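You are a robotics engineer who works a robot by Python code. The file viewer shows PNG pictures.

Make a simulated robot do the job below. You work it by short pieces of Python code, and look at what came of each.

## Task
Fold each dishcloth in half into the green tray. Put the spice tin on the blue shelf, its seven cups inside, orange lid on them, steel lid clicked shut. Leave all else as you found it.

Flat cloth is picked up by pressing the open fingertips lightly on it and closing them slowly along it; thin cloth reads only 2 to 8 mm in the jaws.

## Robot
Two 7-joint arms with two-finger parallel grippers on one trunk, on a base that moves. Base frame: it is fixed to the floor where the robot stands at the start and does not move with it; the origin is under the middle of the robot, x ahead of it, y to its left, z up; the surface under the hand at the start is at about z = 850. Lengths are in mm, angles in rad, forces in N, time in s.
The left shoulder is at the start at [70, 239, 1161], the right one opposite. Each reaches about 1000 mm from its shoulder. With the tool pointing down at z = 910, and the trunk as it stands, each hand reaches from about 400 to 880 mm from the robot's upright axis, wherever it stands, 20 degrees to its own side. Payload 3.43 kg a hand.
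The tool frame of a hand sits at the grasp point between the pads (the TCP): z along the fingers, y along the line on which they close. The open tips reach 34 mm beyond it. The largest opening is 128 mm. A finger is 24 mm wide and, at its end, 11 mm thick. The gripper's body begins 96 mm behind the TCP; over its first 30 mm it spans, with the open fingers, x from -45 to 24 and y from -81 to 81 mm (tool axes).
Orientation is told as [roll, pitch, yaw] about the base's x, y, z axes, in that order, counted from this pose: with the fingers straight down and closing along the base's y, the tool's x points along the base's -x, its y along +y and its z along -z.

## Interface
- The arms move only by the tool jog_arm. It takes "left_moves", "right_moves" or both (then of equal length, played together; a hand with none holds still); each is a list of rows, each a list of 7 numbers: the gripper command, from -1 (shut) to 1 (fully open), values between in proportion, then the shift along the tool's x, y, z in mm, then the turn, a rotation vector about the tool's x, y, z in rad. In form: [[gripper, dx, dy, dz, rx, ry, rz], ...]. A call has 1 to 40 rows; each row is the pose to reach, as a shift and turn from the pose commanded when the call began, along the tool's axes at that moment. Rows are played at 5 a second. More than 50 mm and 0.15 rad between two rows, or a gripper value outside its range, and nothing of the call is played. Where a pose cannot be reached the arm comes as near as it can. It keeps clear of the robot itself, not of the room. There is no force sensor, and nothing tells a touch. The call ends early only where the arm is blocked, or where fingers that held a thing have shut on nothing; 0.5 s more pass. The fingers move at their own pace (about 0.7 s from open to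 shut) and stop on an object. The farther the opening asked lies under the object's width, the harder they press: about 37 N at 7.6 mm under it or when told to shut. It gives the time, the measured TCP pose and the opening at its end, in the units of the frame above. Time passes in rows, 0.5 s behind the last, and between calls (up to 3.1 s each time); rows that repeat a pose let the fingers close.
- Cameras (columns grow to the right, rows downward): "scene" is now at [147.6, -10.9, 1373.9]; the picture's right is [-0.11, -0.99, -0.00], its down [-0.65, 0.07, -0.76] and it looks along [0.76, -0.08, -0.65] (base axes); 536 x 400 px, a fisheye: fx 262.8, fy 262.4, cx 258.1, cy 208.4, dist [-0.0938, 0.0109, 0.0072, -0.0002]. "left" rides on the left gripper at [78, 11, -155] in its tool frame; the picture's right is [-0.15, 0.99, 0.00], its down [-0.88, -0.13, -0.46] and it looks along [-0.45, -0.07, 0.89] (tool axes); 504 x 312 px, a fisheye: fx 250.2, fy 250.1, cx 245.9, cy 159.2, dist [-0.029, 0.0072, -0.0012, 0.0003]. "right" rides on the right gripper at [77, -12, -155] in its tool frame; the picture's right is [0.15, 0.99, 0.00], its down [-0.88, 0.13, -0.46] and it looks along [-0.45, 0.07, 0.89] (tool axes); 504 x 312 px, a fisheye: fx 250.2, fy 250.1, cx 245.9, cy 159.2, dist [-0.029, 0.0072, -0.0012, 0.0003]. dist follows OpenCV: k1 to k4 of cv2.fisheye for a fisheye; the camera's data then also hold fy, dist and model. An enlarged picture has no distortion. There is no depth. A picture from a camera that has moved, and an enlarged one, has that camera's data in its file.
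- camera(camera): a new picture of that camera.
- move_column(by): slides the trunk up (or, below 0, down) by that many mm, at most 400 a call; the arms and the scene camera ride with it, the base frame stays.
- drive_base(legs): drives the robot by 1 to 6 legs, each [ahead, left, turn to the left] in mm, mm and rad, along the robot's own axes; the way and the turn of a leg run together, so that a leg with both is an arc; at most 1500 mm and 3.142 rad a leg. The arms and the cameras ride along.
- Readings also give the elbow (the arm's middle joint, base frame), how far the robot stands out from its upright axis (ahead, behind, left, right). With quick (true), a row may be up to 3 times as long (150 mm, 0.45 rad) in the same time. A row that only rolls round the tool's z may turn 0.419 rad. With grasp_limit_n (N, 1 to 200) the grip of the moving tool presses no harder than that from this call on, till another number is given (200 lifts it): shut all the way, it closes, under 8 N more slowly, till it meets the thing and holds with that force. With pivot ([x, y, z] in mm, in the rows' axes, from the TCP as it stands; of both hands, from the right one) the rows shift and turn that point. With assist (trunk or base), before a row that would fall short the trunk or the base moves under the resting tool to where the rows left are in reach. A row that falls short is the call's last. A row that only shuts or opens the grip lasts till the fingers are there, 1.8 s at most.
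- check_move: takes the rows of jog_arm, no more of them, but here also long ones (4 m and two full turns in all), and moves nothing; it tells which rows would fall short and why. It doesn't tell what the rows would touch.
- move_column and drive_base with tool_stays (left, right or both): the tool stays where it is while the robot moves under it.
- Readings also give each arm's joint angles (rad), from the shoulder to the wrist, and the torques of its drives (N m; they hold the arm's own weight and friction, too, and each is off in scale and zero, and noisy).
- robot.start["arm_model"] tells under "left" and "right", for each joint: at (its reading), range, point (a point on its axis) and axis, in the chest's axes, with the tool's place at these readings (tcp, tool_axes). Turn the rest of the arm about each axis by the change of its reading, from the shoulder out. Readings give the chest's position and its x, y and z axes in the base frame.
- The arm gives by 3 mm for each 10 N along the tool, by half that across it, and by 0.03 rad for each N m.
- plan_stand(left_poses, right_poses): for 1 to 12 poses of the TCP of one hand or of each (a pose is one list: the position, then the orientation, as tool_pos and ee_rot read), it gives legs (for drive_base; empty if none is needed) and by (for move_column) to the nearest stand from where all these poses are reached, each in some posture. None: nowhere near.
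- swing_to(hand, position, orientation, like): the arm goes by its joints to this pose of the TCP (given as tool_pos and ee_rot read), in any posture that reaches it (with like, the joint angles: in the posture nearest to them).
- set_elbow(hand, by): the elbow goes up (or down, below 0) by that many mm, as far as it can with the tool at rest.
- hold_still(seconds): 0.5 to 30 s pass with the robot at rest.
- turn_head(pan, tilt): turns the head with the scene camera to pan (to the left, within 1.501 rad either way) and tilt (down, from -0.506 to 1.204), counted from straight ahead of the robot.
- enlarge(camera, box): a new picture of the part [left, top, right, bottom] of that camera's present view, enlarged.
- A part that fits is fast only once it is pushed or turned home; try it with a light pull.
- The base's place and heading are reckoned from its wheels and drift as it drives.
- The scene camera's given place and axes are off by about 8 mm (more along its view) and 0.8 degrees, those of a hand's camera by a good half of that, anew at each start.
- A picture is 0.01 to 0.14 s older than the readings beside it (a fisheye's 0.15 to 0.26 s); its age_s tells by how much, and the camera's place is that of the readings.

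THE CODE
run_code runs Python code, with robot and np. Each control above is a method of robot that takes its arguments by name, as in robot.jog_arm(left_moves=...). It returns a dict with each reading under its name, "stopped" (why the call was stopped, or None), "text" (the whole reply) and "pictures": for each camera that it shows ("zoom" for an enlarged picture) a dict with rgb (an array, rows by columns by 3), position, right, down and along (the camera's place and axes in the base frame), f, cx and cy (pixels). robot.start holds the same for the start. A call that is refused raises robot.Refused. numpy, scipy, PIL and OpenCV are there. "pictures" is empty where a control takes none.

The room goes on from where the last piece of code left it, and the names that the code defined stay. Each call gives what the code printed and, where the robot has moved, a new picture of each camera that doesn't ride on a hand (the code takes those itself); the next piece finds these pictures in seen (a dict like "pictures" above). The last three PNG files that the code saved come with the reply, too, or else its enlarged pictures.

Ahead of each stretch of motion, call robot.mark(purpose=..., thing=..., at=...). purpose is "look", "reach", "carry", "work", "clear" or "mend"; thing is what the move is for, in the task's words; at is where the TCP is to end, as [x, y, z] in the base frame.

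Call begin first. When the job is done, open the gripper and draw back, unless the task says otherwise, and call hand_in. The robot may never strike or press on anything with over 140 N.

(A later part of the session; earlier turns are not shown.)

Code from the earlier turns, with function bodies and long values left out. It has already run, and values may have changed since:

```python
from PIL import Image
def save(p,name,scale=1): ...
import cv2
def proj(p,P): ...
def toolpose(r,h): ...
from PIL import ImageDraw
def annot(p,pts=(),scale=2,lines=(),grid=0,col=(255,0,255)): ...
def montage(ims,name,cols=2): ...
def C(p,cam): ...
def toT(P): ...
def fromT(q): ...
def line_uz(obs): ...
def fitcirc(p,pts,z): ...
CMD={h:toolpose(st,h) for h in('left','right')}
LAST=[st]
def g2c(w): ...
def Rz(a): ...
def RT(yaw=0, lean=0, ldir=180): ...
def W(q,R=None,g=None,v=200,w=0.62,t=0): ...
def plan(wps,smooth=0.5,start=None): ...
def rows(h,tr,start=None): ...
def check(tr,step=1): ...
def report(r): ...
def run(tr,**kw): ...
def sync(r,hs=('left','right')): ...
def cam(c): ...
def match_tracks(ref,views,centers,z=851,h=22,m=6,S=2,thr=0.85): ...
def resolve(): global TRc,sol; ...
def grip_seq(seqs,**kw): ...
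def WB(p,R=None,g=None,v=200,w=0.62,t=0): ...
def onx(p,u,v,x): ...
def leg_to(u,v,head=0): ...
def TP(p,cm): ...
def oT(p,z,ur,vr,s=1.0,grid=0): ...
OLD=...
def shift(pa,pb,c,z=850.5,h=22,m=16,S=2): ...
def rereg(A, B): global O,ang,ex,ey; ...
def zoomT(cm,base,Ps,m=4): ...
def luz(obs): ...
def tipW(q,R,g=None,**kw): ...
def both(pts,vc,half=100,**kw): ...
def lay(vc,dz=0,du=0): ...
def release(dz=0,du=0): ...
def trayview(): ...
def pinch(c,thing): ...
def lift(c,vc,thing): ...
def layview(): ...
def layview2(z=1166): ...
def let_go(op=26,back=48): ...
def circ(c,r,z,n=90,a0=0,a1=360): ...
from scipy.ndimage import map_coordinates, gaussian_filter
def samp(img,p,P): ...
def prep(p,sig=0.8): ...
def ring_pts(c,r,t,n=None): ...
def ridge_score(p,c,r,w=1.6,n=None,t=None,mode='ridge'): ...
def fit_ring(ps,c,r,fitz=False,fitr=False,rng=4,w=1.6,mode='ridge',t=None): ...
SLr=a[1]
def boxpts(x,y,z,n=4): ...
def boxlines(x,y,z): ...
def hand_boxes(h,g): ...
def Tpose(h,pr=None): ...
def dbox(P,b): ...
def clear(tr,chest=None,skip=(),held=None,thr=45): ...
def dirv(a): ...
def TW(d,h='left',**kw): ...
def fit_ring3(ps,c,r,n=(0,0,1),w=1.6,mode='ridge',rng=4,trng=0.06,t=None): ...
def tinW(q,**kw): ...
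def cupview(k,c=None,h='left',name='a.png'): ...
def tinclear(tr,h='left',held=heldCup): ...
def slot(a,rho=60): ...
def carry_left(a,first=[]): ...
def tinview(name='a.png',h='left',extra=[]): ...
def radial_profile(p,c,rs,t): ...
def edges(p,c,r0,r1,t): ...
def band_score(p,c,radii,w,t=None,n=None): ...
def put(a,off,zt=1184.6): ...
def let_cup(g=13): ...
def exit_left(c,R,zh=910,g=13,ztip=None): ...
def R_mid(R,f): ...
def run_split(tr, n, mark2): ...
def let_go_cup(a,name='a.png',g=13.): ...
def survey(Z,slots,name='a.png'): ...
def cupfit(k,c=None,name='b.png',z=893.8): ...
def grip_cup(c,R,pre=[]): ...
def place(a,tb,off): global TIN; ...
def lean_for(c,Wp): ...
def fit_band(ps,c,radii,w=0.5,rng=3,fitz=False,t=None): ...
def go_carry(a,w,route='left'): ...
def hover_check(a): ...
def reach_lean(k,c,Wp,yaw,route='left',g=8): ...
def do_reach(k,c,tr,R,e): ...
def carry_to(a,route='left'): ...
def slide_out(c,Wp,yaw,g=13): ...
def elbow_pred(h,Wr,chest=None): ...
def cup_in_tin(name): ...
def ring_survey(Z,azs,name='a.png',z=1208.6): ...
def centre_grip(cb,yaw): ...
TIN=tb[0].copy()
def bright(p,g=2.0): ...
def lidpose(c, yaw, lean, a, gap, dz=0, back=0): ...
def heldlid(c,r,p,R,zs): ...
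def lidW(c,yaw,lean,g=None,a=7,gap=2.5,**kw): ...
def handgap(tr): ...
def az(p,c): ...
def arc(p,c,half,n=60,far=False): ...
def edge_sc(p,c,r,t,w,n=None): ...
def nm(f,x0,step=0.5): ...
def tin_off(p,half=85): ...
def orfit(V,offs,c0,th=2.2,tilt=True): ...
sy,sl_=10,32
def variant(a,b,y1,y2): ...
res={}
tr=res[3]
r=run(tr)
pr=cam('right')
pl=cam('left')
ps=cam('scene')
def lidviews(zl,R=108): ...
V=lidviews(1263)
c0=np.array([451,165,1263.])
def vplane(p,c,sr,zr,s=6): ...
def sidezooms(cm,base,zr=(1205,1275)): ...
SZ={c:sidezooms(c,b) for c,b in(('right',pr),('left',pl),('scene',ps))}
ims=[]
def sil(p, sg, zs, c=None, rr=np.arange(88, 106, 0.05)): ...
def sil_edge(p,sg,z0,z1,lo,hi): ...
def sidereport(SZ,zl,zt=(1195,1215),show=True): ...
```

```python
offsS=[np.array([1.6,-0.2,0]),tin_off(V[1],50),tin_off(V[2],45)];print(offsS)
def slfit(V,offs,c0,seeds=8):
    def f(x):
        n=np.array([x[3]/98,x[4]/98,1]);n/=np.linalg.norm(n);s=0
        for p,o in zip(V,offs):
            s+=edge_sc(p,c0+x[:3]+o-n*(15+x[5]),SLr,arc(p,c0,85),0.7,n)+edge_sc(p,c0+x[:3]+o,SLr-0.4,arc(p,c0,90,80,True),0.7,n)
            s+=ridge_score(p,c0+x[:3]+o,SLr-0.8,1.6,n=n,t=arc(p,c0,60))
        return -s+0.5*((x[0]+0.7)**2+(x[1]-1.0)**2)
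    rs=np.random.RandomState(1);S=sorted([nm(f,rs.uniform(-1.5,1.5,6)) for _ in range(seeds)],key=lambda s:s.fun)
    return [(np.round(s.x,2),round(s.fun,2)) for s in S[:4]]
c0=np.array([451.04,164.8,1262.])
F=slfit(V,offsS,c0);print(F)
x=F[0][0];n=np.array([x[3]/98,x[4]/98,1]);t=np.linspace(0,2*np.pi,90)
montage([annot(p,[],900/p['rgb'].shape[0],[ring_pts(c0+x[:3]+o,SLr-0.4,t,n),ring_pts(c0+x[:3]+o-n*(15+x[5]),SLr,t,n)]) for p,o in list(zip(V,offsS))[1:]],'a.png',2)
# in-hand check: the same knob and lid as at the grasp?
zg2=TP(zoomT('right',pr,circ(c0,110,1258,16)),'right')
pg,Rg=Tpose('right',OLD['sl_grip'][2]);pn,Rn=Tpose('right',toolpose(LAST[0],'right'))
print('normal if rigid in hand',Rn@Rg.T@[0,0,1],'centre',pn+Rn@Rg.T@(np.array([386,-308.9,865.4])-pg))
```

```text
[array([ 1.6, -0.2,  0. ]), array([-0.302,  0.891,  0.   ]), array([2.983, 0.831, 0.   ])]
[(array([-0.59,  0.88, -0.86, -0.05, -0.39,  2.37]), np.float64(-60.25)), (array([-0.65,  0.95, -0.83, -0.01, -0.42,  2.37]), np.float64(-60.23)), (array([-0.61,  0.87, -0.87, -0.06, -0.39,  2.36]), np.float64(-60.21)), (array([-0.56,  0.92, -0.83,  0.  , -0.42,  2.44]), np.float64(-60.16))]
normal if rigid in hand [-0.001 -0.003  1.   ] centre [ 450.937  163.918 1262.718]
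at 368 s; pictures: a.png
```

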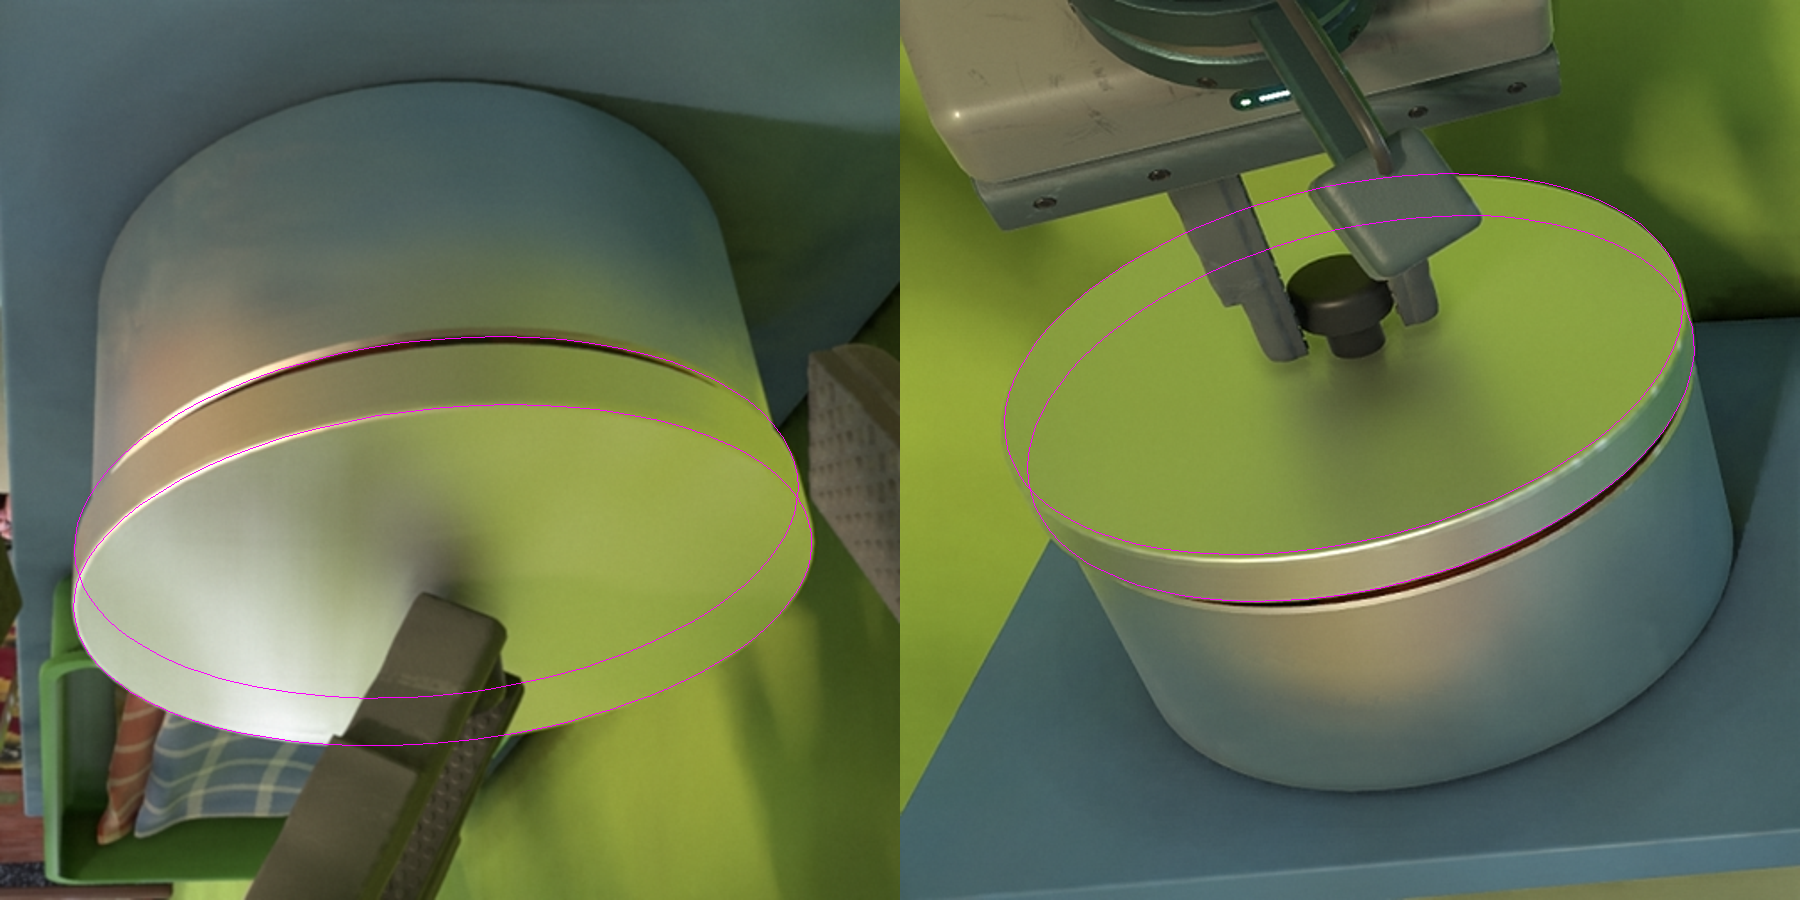

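```python
z_h=Tpose('right')[0].copy();zm_h=toT(LAST[0]['right_tool_pos'])
tr=plan({'right':[TW((1.0,-0.8,-5),'right',v=18),TW((1.0,-0.8,-18),'right',v=22)]},smooth=0.4)
r=run(tr);print(r['right_joint torques'])
def look3(zl,name='a.png'):
    global pr,pl,ps,V
    cam('right');pr=cam('right');cam('left');pl=cam('left');ps=cam('scene')
    V=lidviews(1250)
    c0=np.array([451,164.8,zl])
    montage([annot(p,[],620/p['rgb'].shape[0],[]) for p in V]+[annot(p,[],620/p['rgb'].shape[0],[circ(c0,SLr,zl-0.7,60),circ(c0,SLr,zl-15.5,60),circ(TIN,95.1,1160,60)]) for p in V],name,3)
look3(1244.3)
```

```text
left T [ 394.7  322.5 1337.5] err [ 0.7  0.5 -0.5] rot err [-0.002  0.004  0.002] grip 124.6 elbow [  53.  580. 1422.] q [1.637, 1.22, -1.293, 1.728, 2.028, -1.415, -0.653]
right T [ 442.4  159.4 1282.3] err [ 1.1 -0.4 -0.4] rot err [-0.002  0.003 -0.001] grip 26.6 elbow [ 289. -233. 1483.] q [1.765, -0.063, -1.581, 1.51, -1.894, 1.333, -1.948]
t 370.1 chest [-191.9  -46.  1401.3]
[24.78, 2.3, 8.76, -2.64, -0.64, -0.5, -0.09]
at 370 s; pictures: scene, a.png
```

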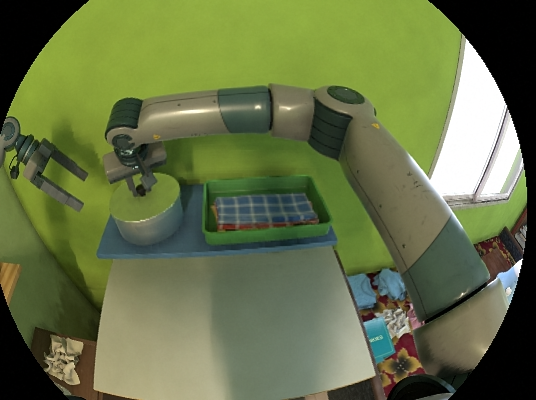

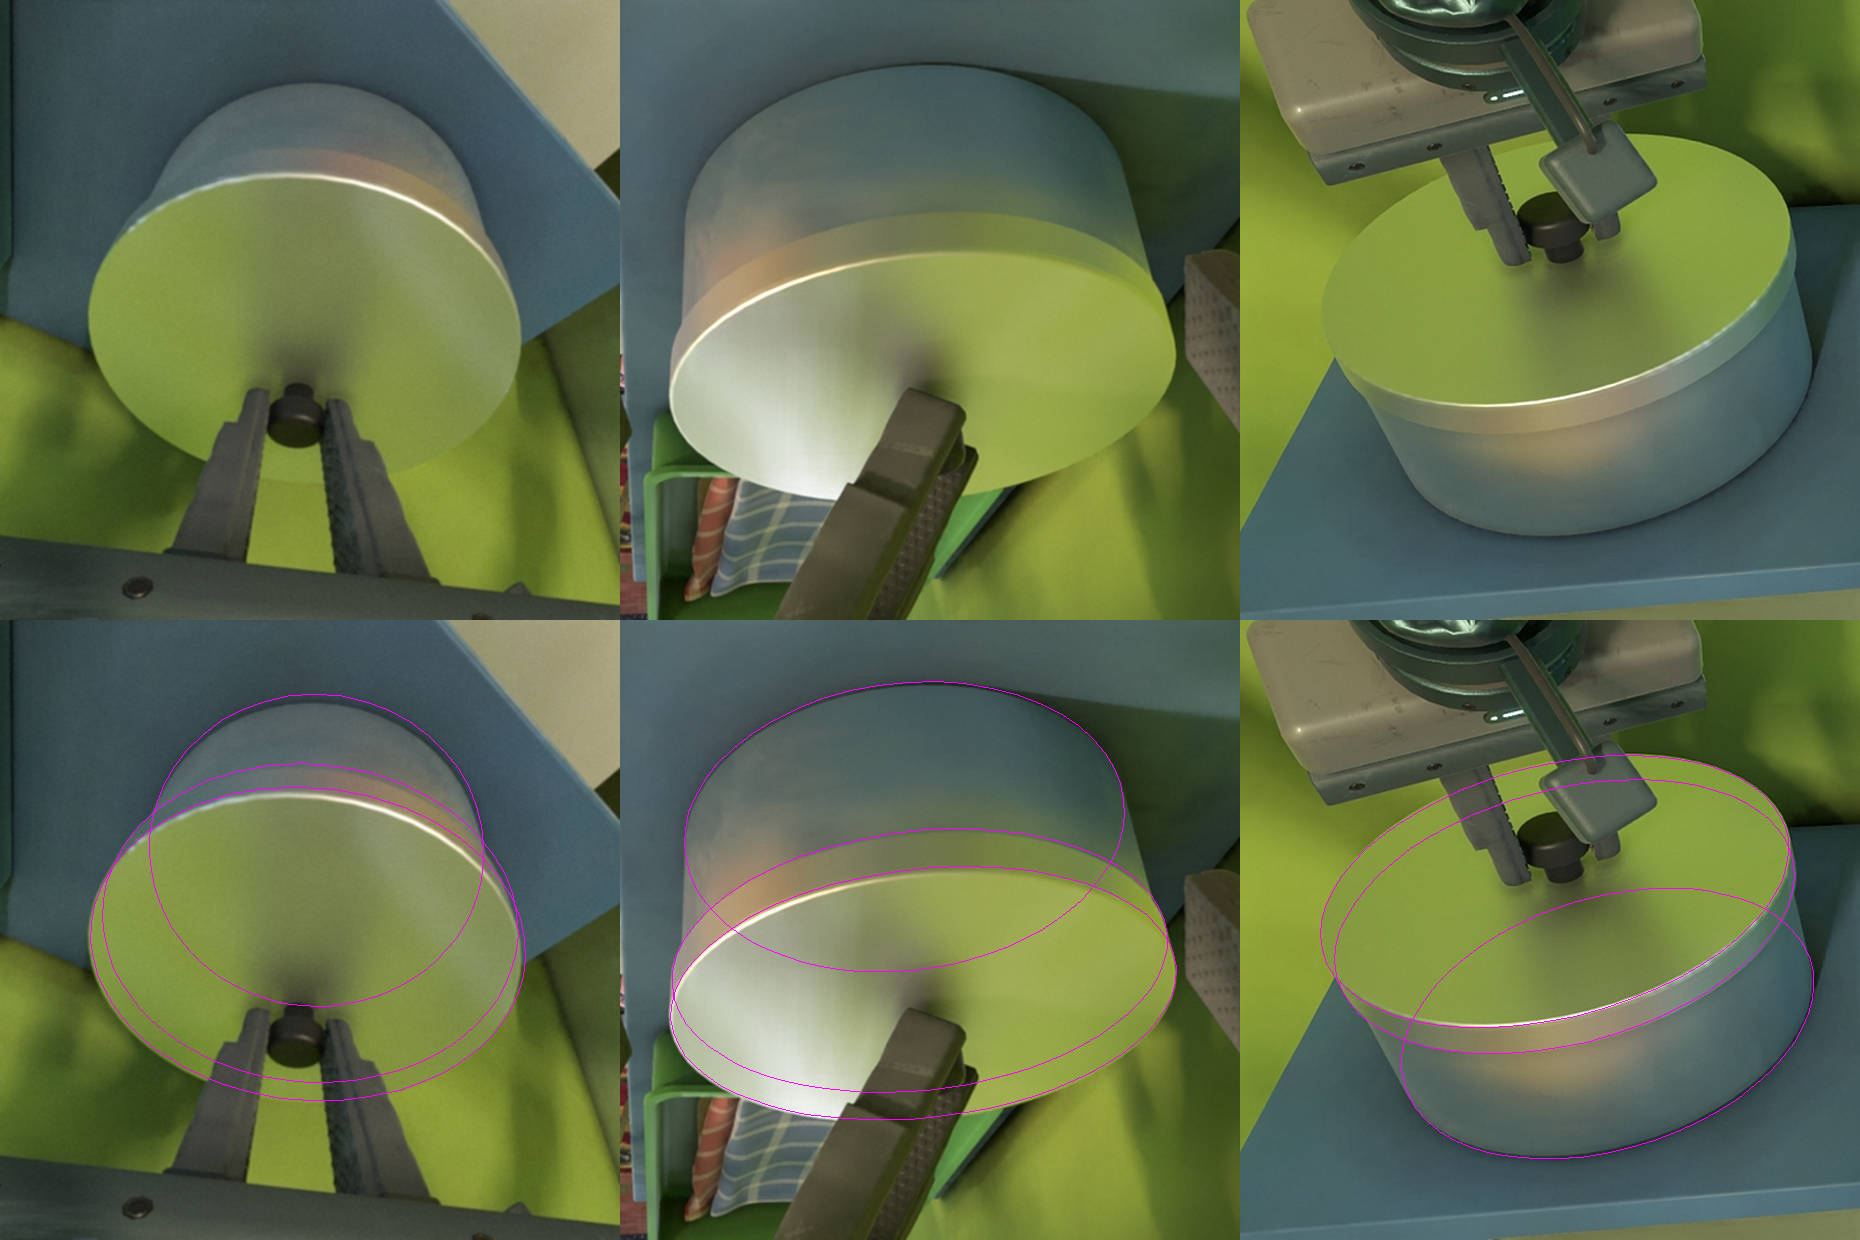

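```python
def nearzoom(cm,base):
    pT=TP(base,cm);a=az(pT,TIN);P=np.vstack([ring_pts(np.r_[TIN[:2],z],98,a+np.radians([-35,0,35])) for z in(1152,1256)])
    return TP(zoomT(cm,base,P),cm)
def wallprof(p,r,zs,half=22,daz=0,c=None):
    c=TIN if c is None else c
    t=arc(p,c,half,80)+np.radians(daz);img=p['rgb'].astype(np.float32)
    return np.array([samp(img,p,ring_pts(np.r_[c[:2],z],r,t)).mean(0) for z in zs])
def heights(tag):
    out={}
    for cm,b in(('left',pl),('scene',ps)):
        p=nearzoom(cm,b);zs=np.arange(1215,1256,0.1);zb=np.arange(1152,1172,0.1)
        out[cm]=(p,zs,wallprof(p,98,zs),zb,wallprof(p,95.1,zb))
    HH[tag]=out;return out
def shift1(a,b,k0,k1,m=80):
    ga,gb=[np.gradient(gaussian_filter(x,(3,0)),axis=0) for x in(a,b)]
    sc=[(ga[k0:k1]*np.roll(gb,-s,0)[k0:k1]).sum() for s in range(-m,m+1)];return (np.argmax(sc)-m)*0.1
def cmp(t0,t1):
    for cm in('left','scene'):
        A,B=HH[t0][cm],HH[t1][cm];l=shift1(A[2],B[2],60,340);b=shift1(A[4],B[4],30,150,45)
        print(t0,'->',t1,cm,'lid dz %.1f  tin foot dz %.1f  lid on tin %.1f'%(l,b,l-b))
HH={};heights('set')
ref=(Tpose('right')[0].copy(),toT(LAST[0]['right_tool_pos']),np.array(LAST[0]['right_joint torques']))
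d=dirv(25)
robot.mark(purpose='work',thing='steel lid',at=fromT(ref[0]+[0,0,-3.5]).tolist())
tr=plan({'right':[TW((0,0,-3.5),'right',v=14),TW(2.4*d+[0,0,-12.5],'right',v=14)]},smooth=0.3)
r=run(tr);print(r['right_joint torques'],toT(r['right_tool_pos'])-ref[1])
look3(1241);heights('press');cmp('set','press')
```

```text
left T [ 393.5  322.1 1337.9] err [-0.5  0.1 -0.1] rot err [-0.003  0.004  0.002] grip 124.6 elbow [  53.  580. 1422.] q [1.635, 1.218, -1.295, 1.724, 2.028, -1.415, -0.654]
right T [ 442.2  159.8 1278.1] err [-1.3 -0.9  7.9] rot err [-0.003 -0.008 -0.002] grip 26.6 elbow [ 290. -233. 1479.] q [1.756, -0.063, -1.588, 1.51, -1.911, 1.325, -1.943]
t 371.7 chest [-194.4  -46.6 1401.5]
[15.82, 1.22, 2.55, -1.89, 0.85, 0.16, -0.02] [-0.205  0.456 -4.2  ]
set -> press left lid dz -5.1  tin foot dz -0.1  lid on tin -5.0
set -> press scene lid dz -3.6  tin foot dz -0.5  lid on tin -3.1
at 372 s; pictures: scene, a.png
```

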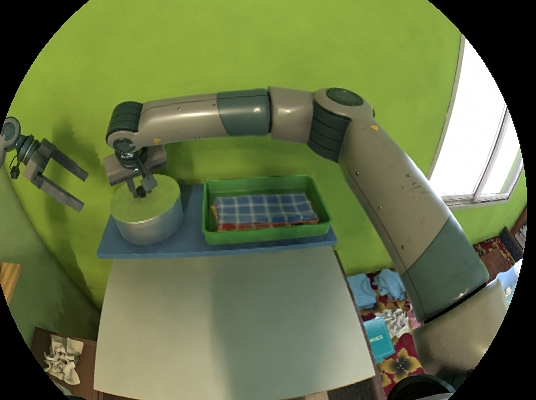

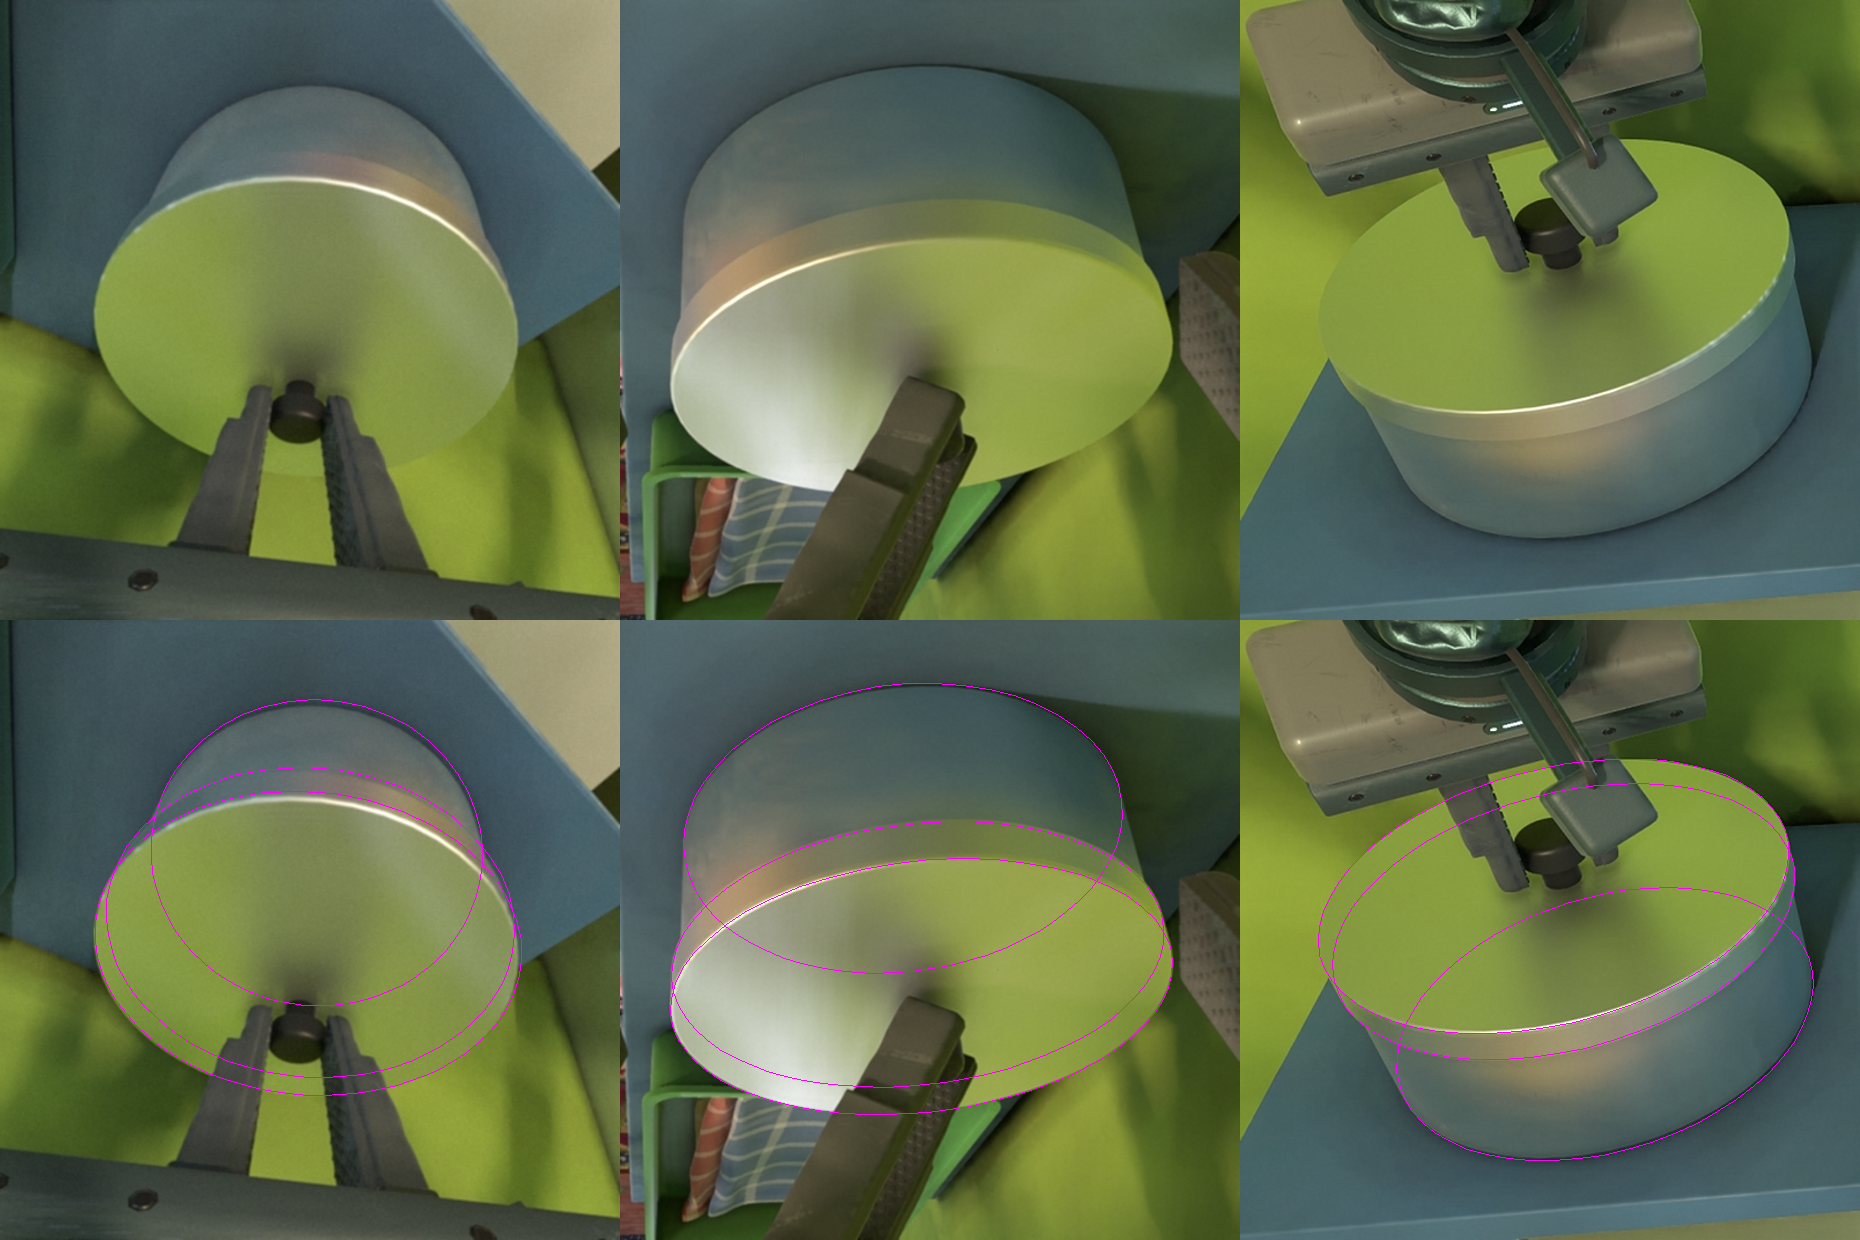

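```python
seat=ref[0]+[0,0.3,-4.0]
robot.mark(purpose='work',thing='steel lid',at=fromT(seat+[0,0,2.5]).tolist())
tr=plan({'right':[W(seat,None,v=20),W(seat+[0,0,2.5],None,v=6)]},smooth=0.3)
r=run(tr);print(r['right_joint torques'],toT(r['right_tool_pos'])-ref[1])
look3(1241);heights('pull');cmp('press','pull');cmp('set','pull')
ims=[]
for cm in('left','scene'):
    for t in('set','press','pull'): ims.append(annot(HH[t][cm][0],[],600/HH[t][cm][0]['rgb'].shape[0]))
montage(ims,'b.png',3)
```

```text
left T [ 395.3  322.9 1337.3] err [ 1.3  0.9 -0.7] rot err [-0.003  0.006  0.001] grip 124.6 elbow [  53.  580. 1422.] q [1.639, 1.218, -1.293, 1.728, 2.028, -1.417, -0.651]
right T [ 442.5  159.9 1278.2] err [ 1.2 -0.2 -3. ] rot err [-0.002  0.003 -0.001] grip 26.6 elbow [ 289. -233. 1481.] q [1.761, -0.063, -1.587, 1.513, -1.899, 1.33, -1.943]
t 373.0 chest [-191.3  -45.5 1401.1]
[27.7, 3.67, 10.58, -2.51, -0.97, -0.26, -0.09] [ 0.11   0.488 -4.1  ]
press -> pull left lid dz 0.0  tin foot dz 0.0  lid on tin 0.0
press -> pull scene lid dz 0.3  tin foot dz 0.4  lid on tin -0.1
set -> pull left lid dz -5.1  tin foot dz -0.1  lid on tin -5.0
set -> pull scene lid dz -3.2  tin foot dz -0.1  lid on tin -3.1
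at 373 s; pictures: scene, a.png, b.png
```

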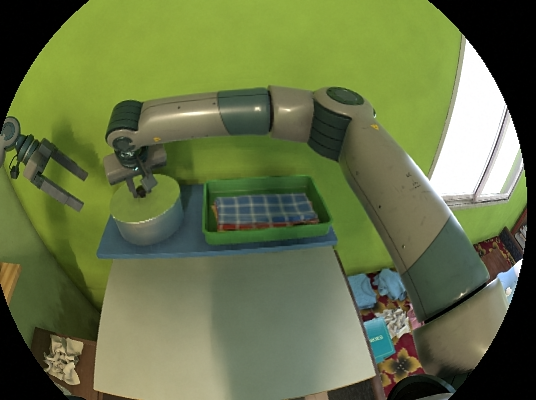

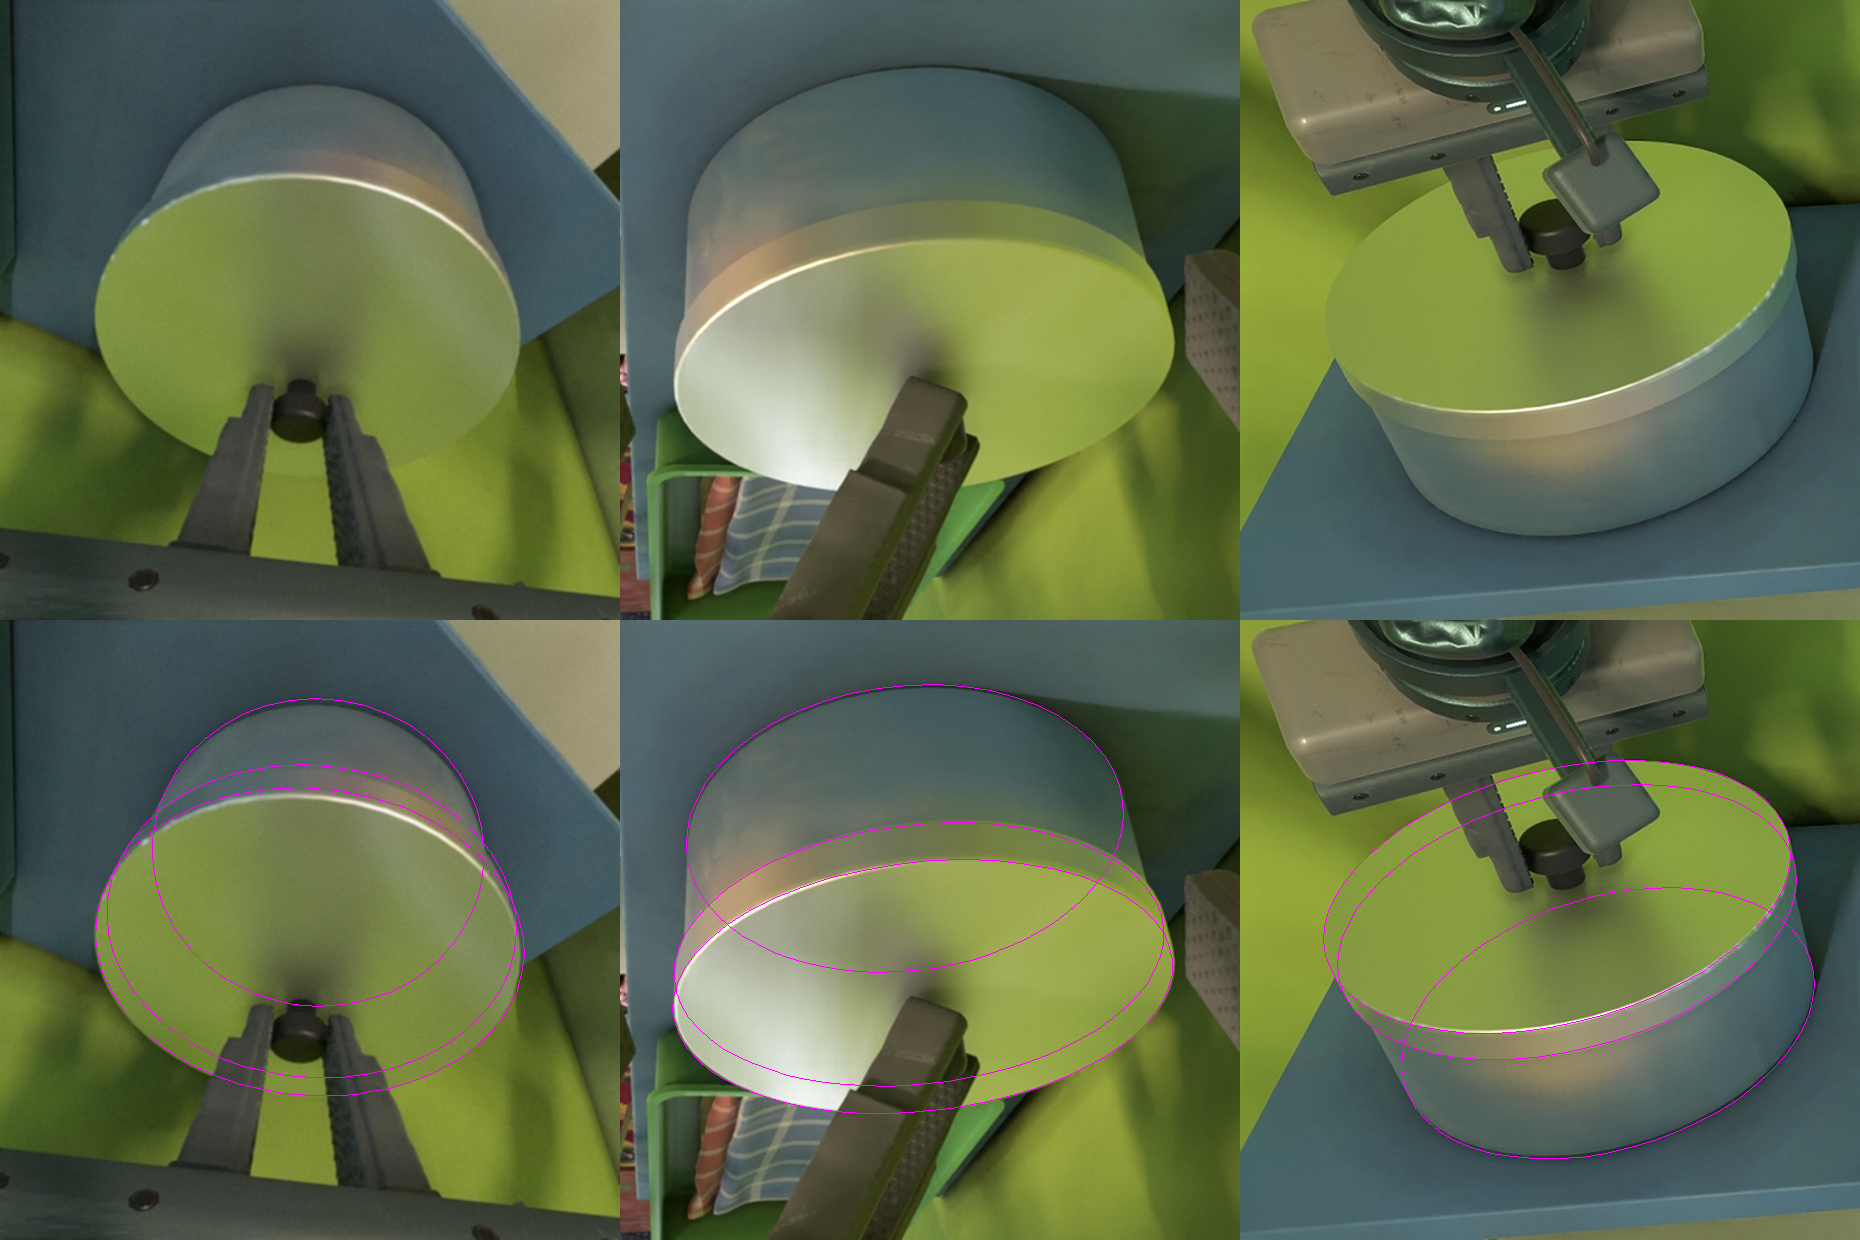

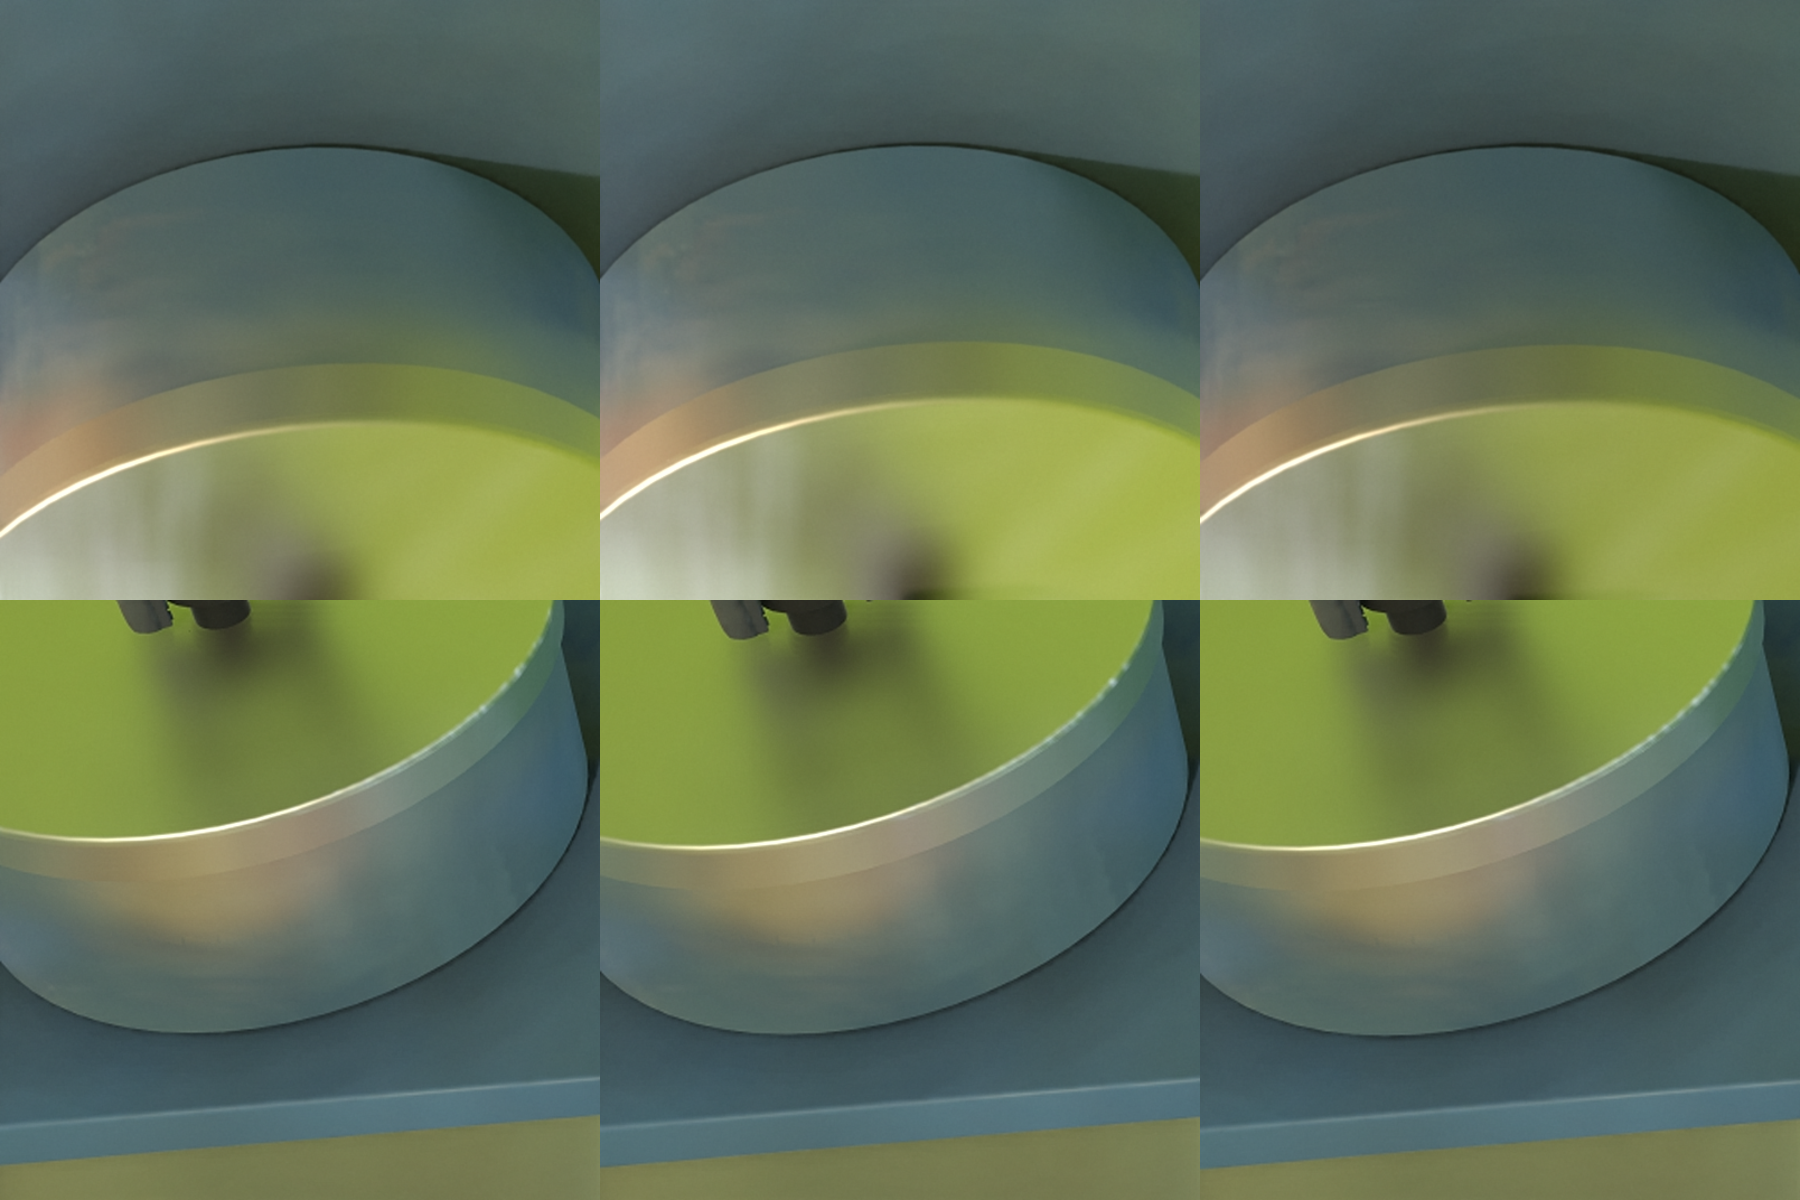

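```python
pR,RR=CMD['right'];pL,RL=CMD['left'];pn_=fromT(seat)
pre={'right':[(pn_,RR,0.),(pn_,RR,40.),(pn_,RR,60.)],'left':[(pL,RL,124.)]*3}
RtR=Tpose('right')[1];pLT,RtL=Tpose('left')
endR=seat-135*RtR[:,2]+[-25,-45,-20]
tr=plan({'right':[W(seat-50*RtR[:,2]+[0,0,8],RR,g=66,v=130),W(endR,RR,g=80,v=180)],'left':[W(pLT-25*RtL[:,2],RL,g=124),W(pLT-60*RtL[:,2]+[-15,0,0],RL,g=124)]},start={'right':(pn_,RR,60.),'left':(pL,RL,124.)})
tr={h:pre[h]+tr[h] for h in tr}
r=check(tr);clear(tr,thr=60);print(endR)
assert 'every row' in r['text']
robot.mark(purpose='clear',thing='steel lid',at=fromT(endR).tolist())
r=run(tr)
look3(1241);heights('free');cmp('pull','free')
save(pl,'l.png',2)
```

```text
every row is in reach
right 11 rows; reach 512 604 [('tipA', 'tin', 3, 0), ('tipB', 'tin', 3, 0), ('finA', 'tin', 26, 0), ('finB', 'tin', 26, 0)]
left 11 rows; reach 553 561 []
[ 351.479   84.81  1373.179]
left T [ 368.1  354.1 1386.2] err [ 0.9 -0.3 -0.9] rot err [-0.003  0.004  0.002] grip 124.6 elbow [  33.  587. 1433.] q [1.702, 1.264, -1.237, 1.698, 2.079, -1.546, -0.658]
right T [ 352.6   83.7 1373. ] err [ 1.1 -1.1 -0.2] rot err [0.002 0.002 0.001] grip 79.6 elbow [ 273. -307. 1550.] q [1.916, 0.112, -1.456, 1.869, -1.744, 1.482, -1.787]
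t 376.0 chest [-192.4  -46.5 1401.3]
pull -> free left lid dz 2.0  tin foot dz 0.9  lid on tin 1.1
pull -> free scene lid dz 0.7  tin foot dz -0.4  lid on tin 1.1
at 376 s; pictures: scene, a.png, l.png
```

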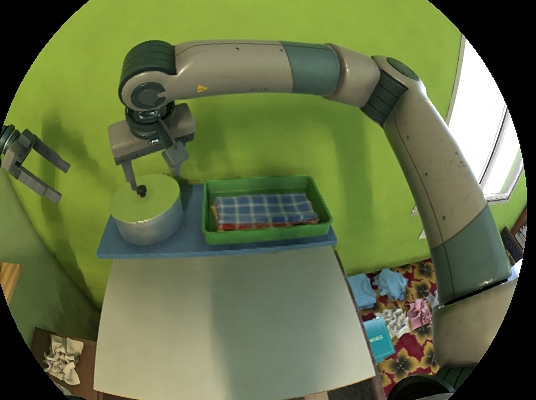

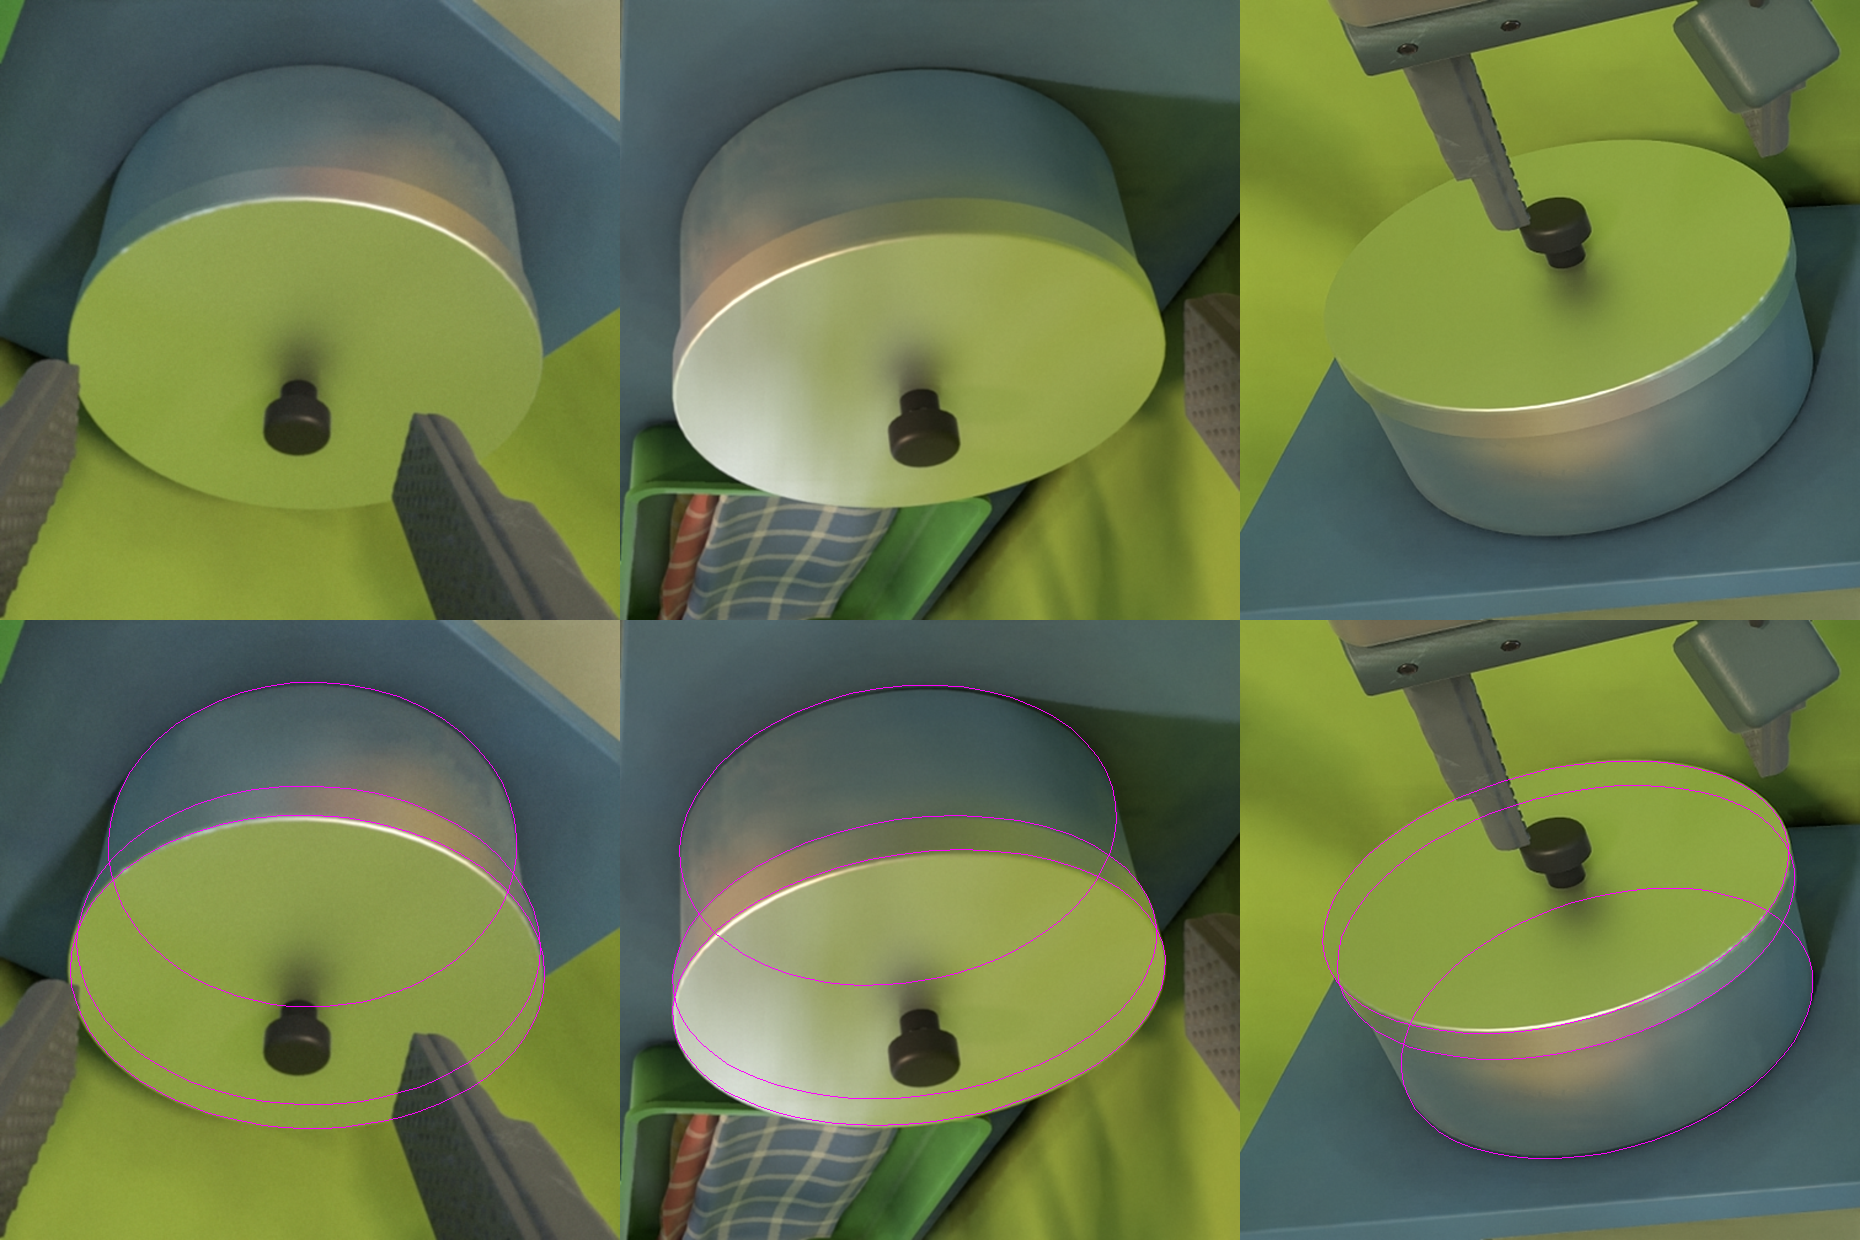

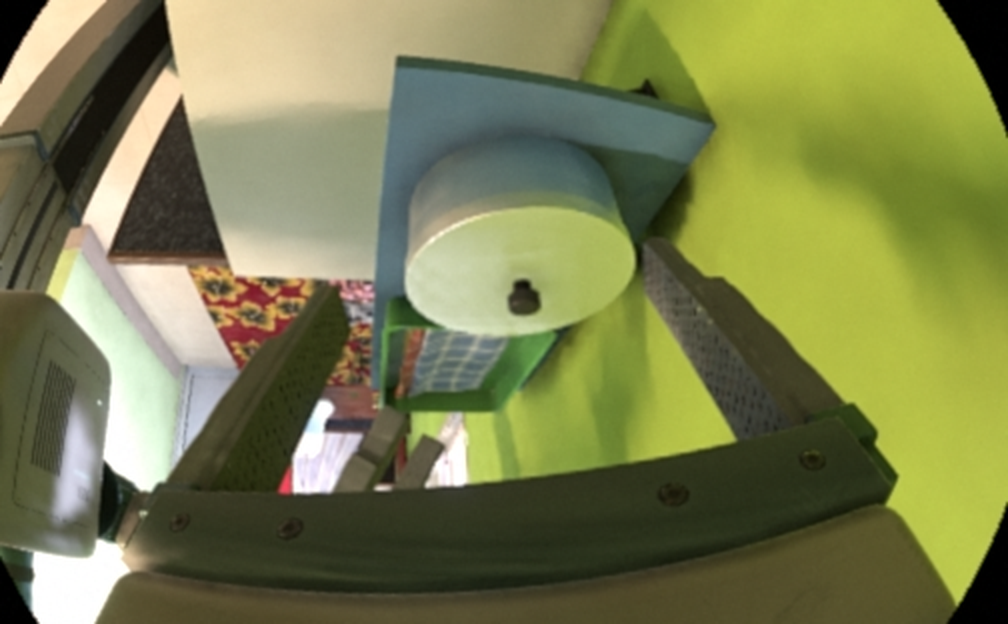

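```python
import matplotlib;matplotlib.use('Agg');import matplotlib.pyplot as plt
ps=cam('scene');pl=cam('left');heights('free2');cmp('pull','free2');cmp('free','free2');cmp('press','free2')
fig,ax=plt.subplots(2,2,figsize=(16,10))
for i,cm in enumerate(('left','scene')):
    for t in HH:
        p,zs,A,zb,B=HH[t][cm]
        ax[i,0].plot(zs,A.mean(1),label=t);ax[i,1].plot(zb,B.mean(1),label=t)
    for j in(0,1): ax[i,j].grid();ax[i,j].legend();ax[i,j].set_title(cm)
plt.tight_layout();plt.savefig('a.png',dpi=100)
for t in HH: print(t,HH[t]['scene'][0]['position'],HH[t]['scene'][0]['along'],HH[t]['scene'][0]['f'],HH[t]['scene'][0].get('age_s'))
```

```text
Traceback (most recent call last):
  File "code122", line 1, in <module>
    import matplotlib;matplotlib.use('Agg');import matplotlib.pyplot as plt
    ^^^^^^^^^^^^^^^^^
ModuleNotFoundError: No module named 'matplotlib'
at 376 s; pictures: none, as the robot has not moved
```

```python
ps=cam('scene');pl=cam('left');heights('free2');cmp('pull','free2');cmp('free','free2');cmp('press','free2')
cols={'set':(0,0,0),'press':(255,0,0),'pull':(0,160,0),'free':(0,0,255),'free2':(0,200,255)}
def plot(curves,xr,w=850,h=420):
    im=Image.new('RGB',(w,h),'white');d=ImageDraw.Draw(im)
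    lo=min(y.min() for _,y,_ in curves);hi=max(y.max() for _,y,_ in curves)
    for x in range(int(xr[0]),int(xr[1])+1,2):
        X=(x-xr[0])/(xr[1]-xr[0])*w;d.line([X,0,X,h],fill=(220,220,220));d.text((X+1,2),str(x%100),fill=(0,0,0))
    for x,y,c in curves: d.line([((a-xr[0])/(xr[1]-xr[0])*w,h-10-(b-lo)/(hi-lo)*(h-30)) for a,b in zip(x,y)],fill=c)
    return im
ims=[]
for cm in('left','scene'):
    ims.append(plot([(HH[t][cm][1],HH[t][cm][2].mean(1),cols[t]) for t in HH],(1218,1252)))
    ims.append(plot([(HH[t][cm][3],HH[t][cm][4].mean(1),cols[t]) for t in HH],(1152,1172)))
montage(ims,'a.png',2)
for t in HH: print(t,HH[t]['scene'][0]['position'],HH[t]['scene'][0]['along'],HH[t]['scene'][0]['f'],HH[t]['scene'][0].get('age_s'))
```

```text
pull -> free2 left lid dz 2.0  tin foot dz 0.9  lid on tin 1.1
pull -> free2 scene lid dz 0.7  tin foot dz -0.4  lid on tin 1.1
free -> free2 left lid dz 0.0  tin foot dz 0.0  lid on tin 0.0
free -> free2 scene lid dz 0.0  tin foot dz 0.0  lid on tin 0.0
press -> free2 left lid dz 2.0  tin foot dz 0.9  lid on tin 1.1
press -> free2 scene lid dz 1.0  tin foot dz 0.0  lid on tin 1.0
set [ -53.513  -57.828 1620.158] [ 0.746 -0.103 -0.658] 1761.2 0.187
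press [ -56.374  -58.564 1620.549] [ 0.747 -0.102 -0.657] 1793.0 0.187
pull [ -52.772  -57.274 1619.861] [ 0.745 -0.103 -0.659] 1793.0 0.187
free [ -53.99   -58.482 1620.156] [ 0.746 -0.102 -0.658] 1761.2 0.186
free2 [ -53.99   -58.482 1620.156] [ 0.746 -0.102 -0.658] 1761.2 0.186
at 376 s; pictures: a.png
```

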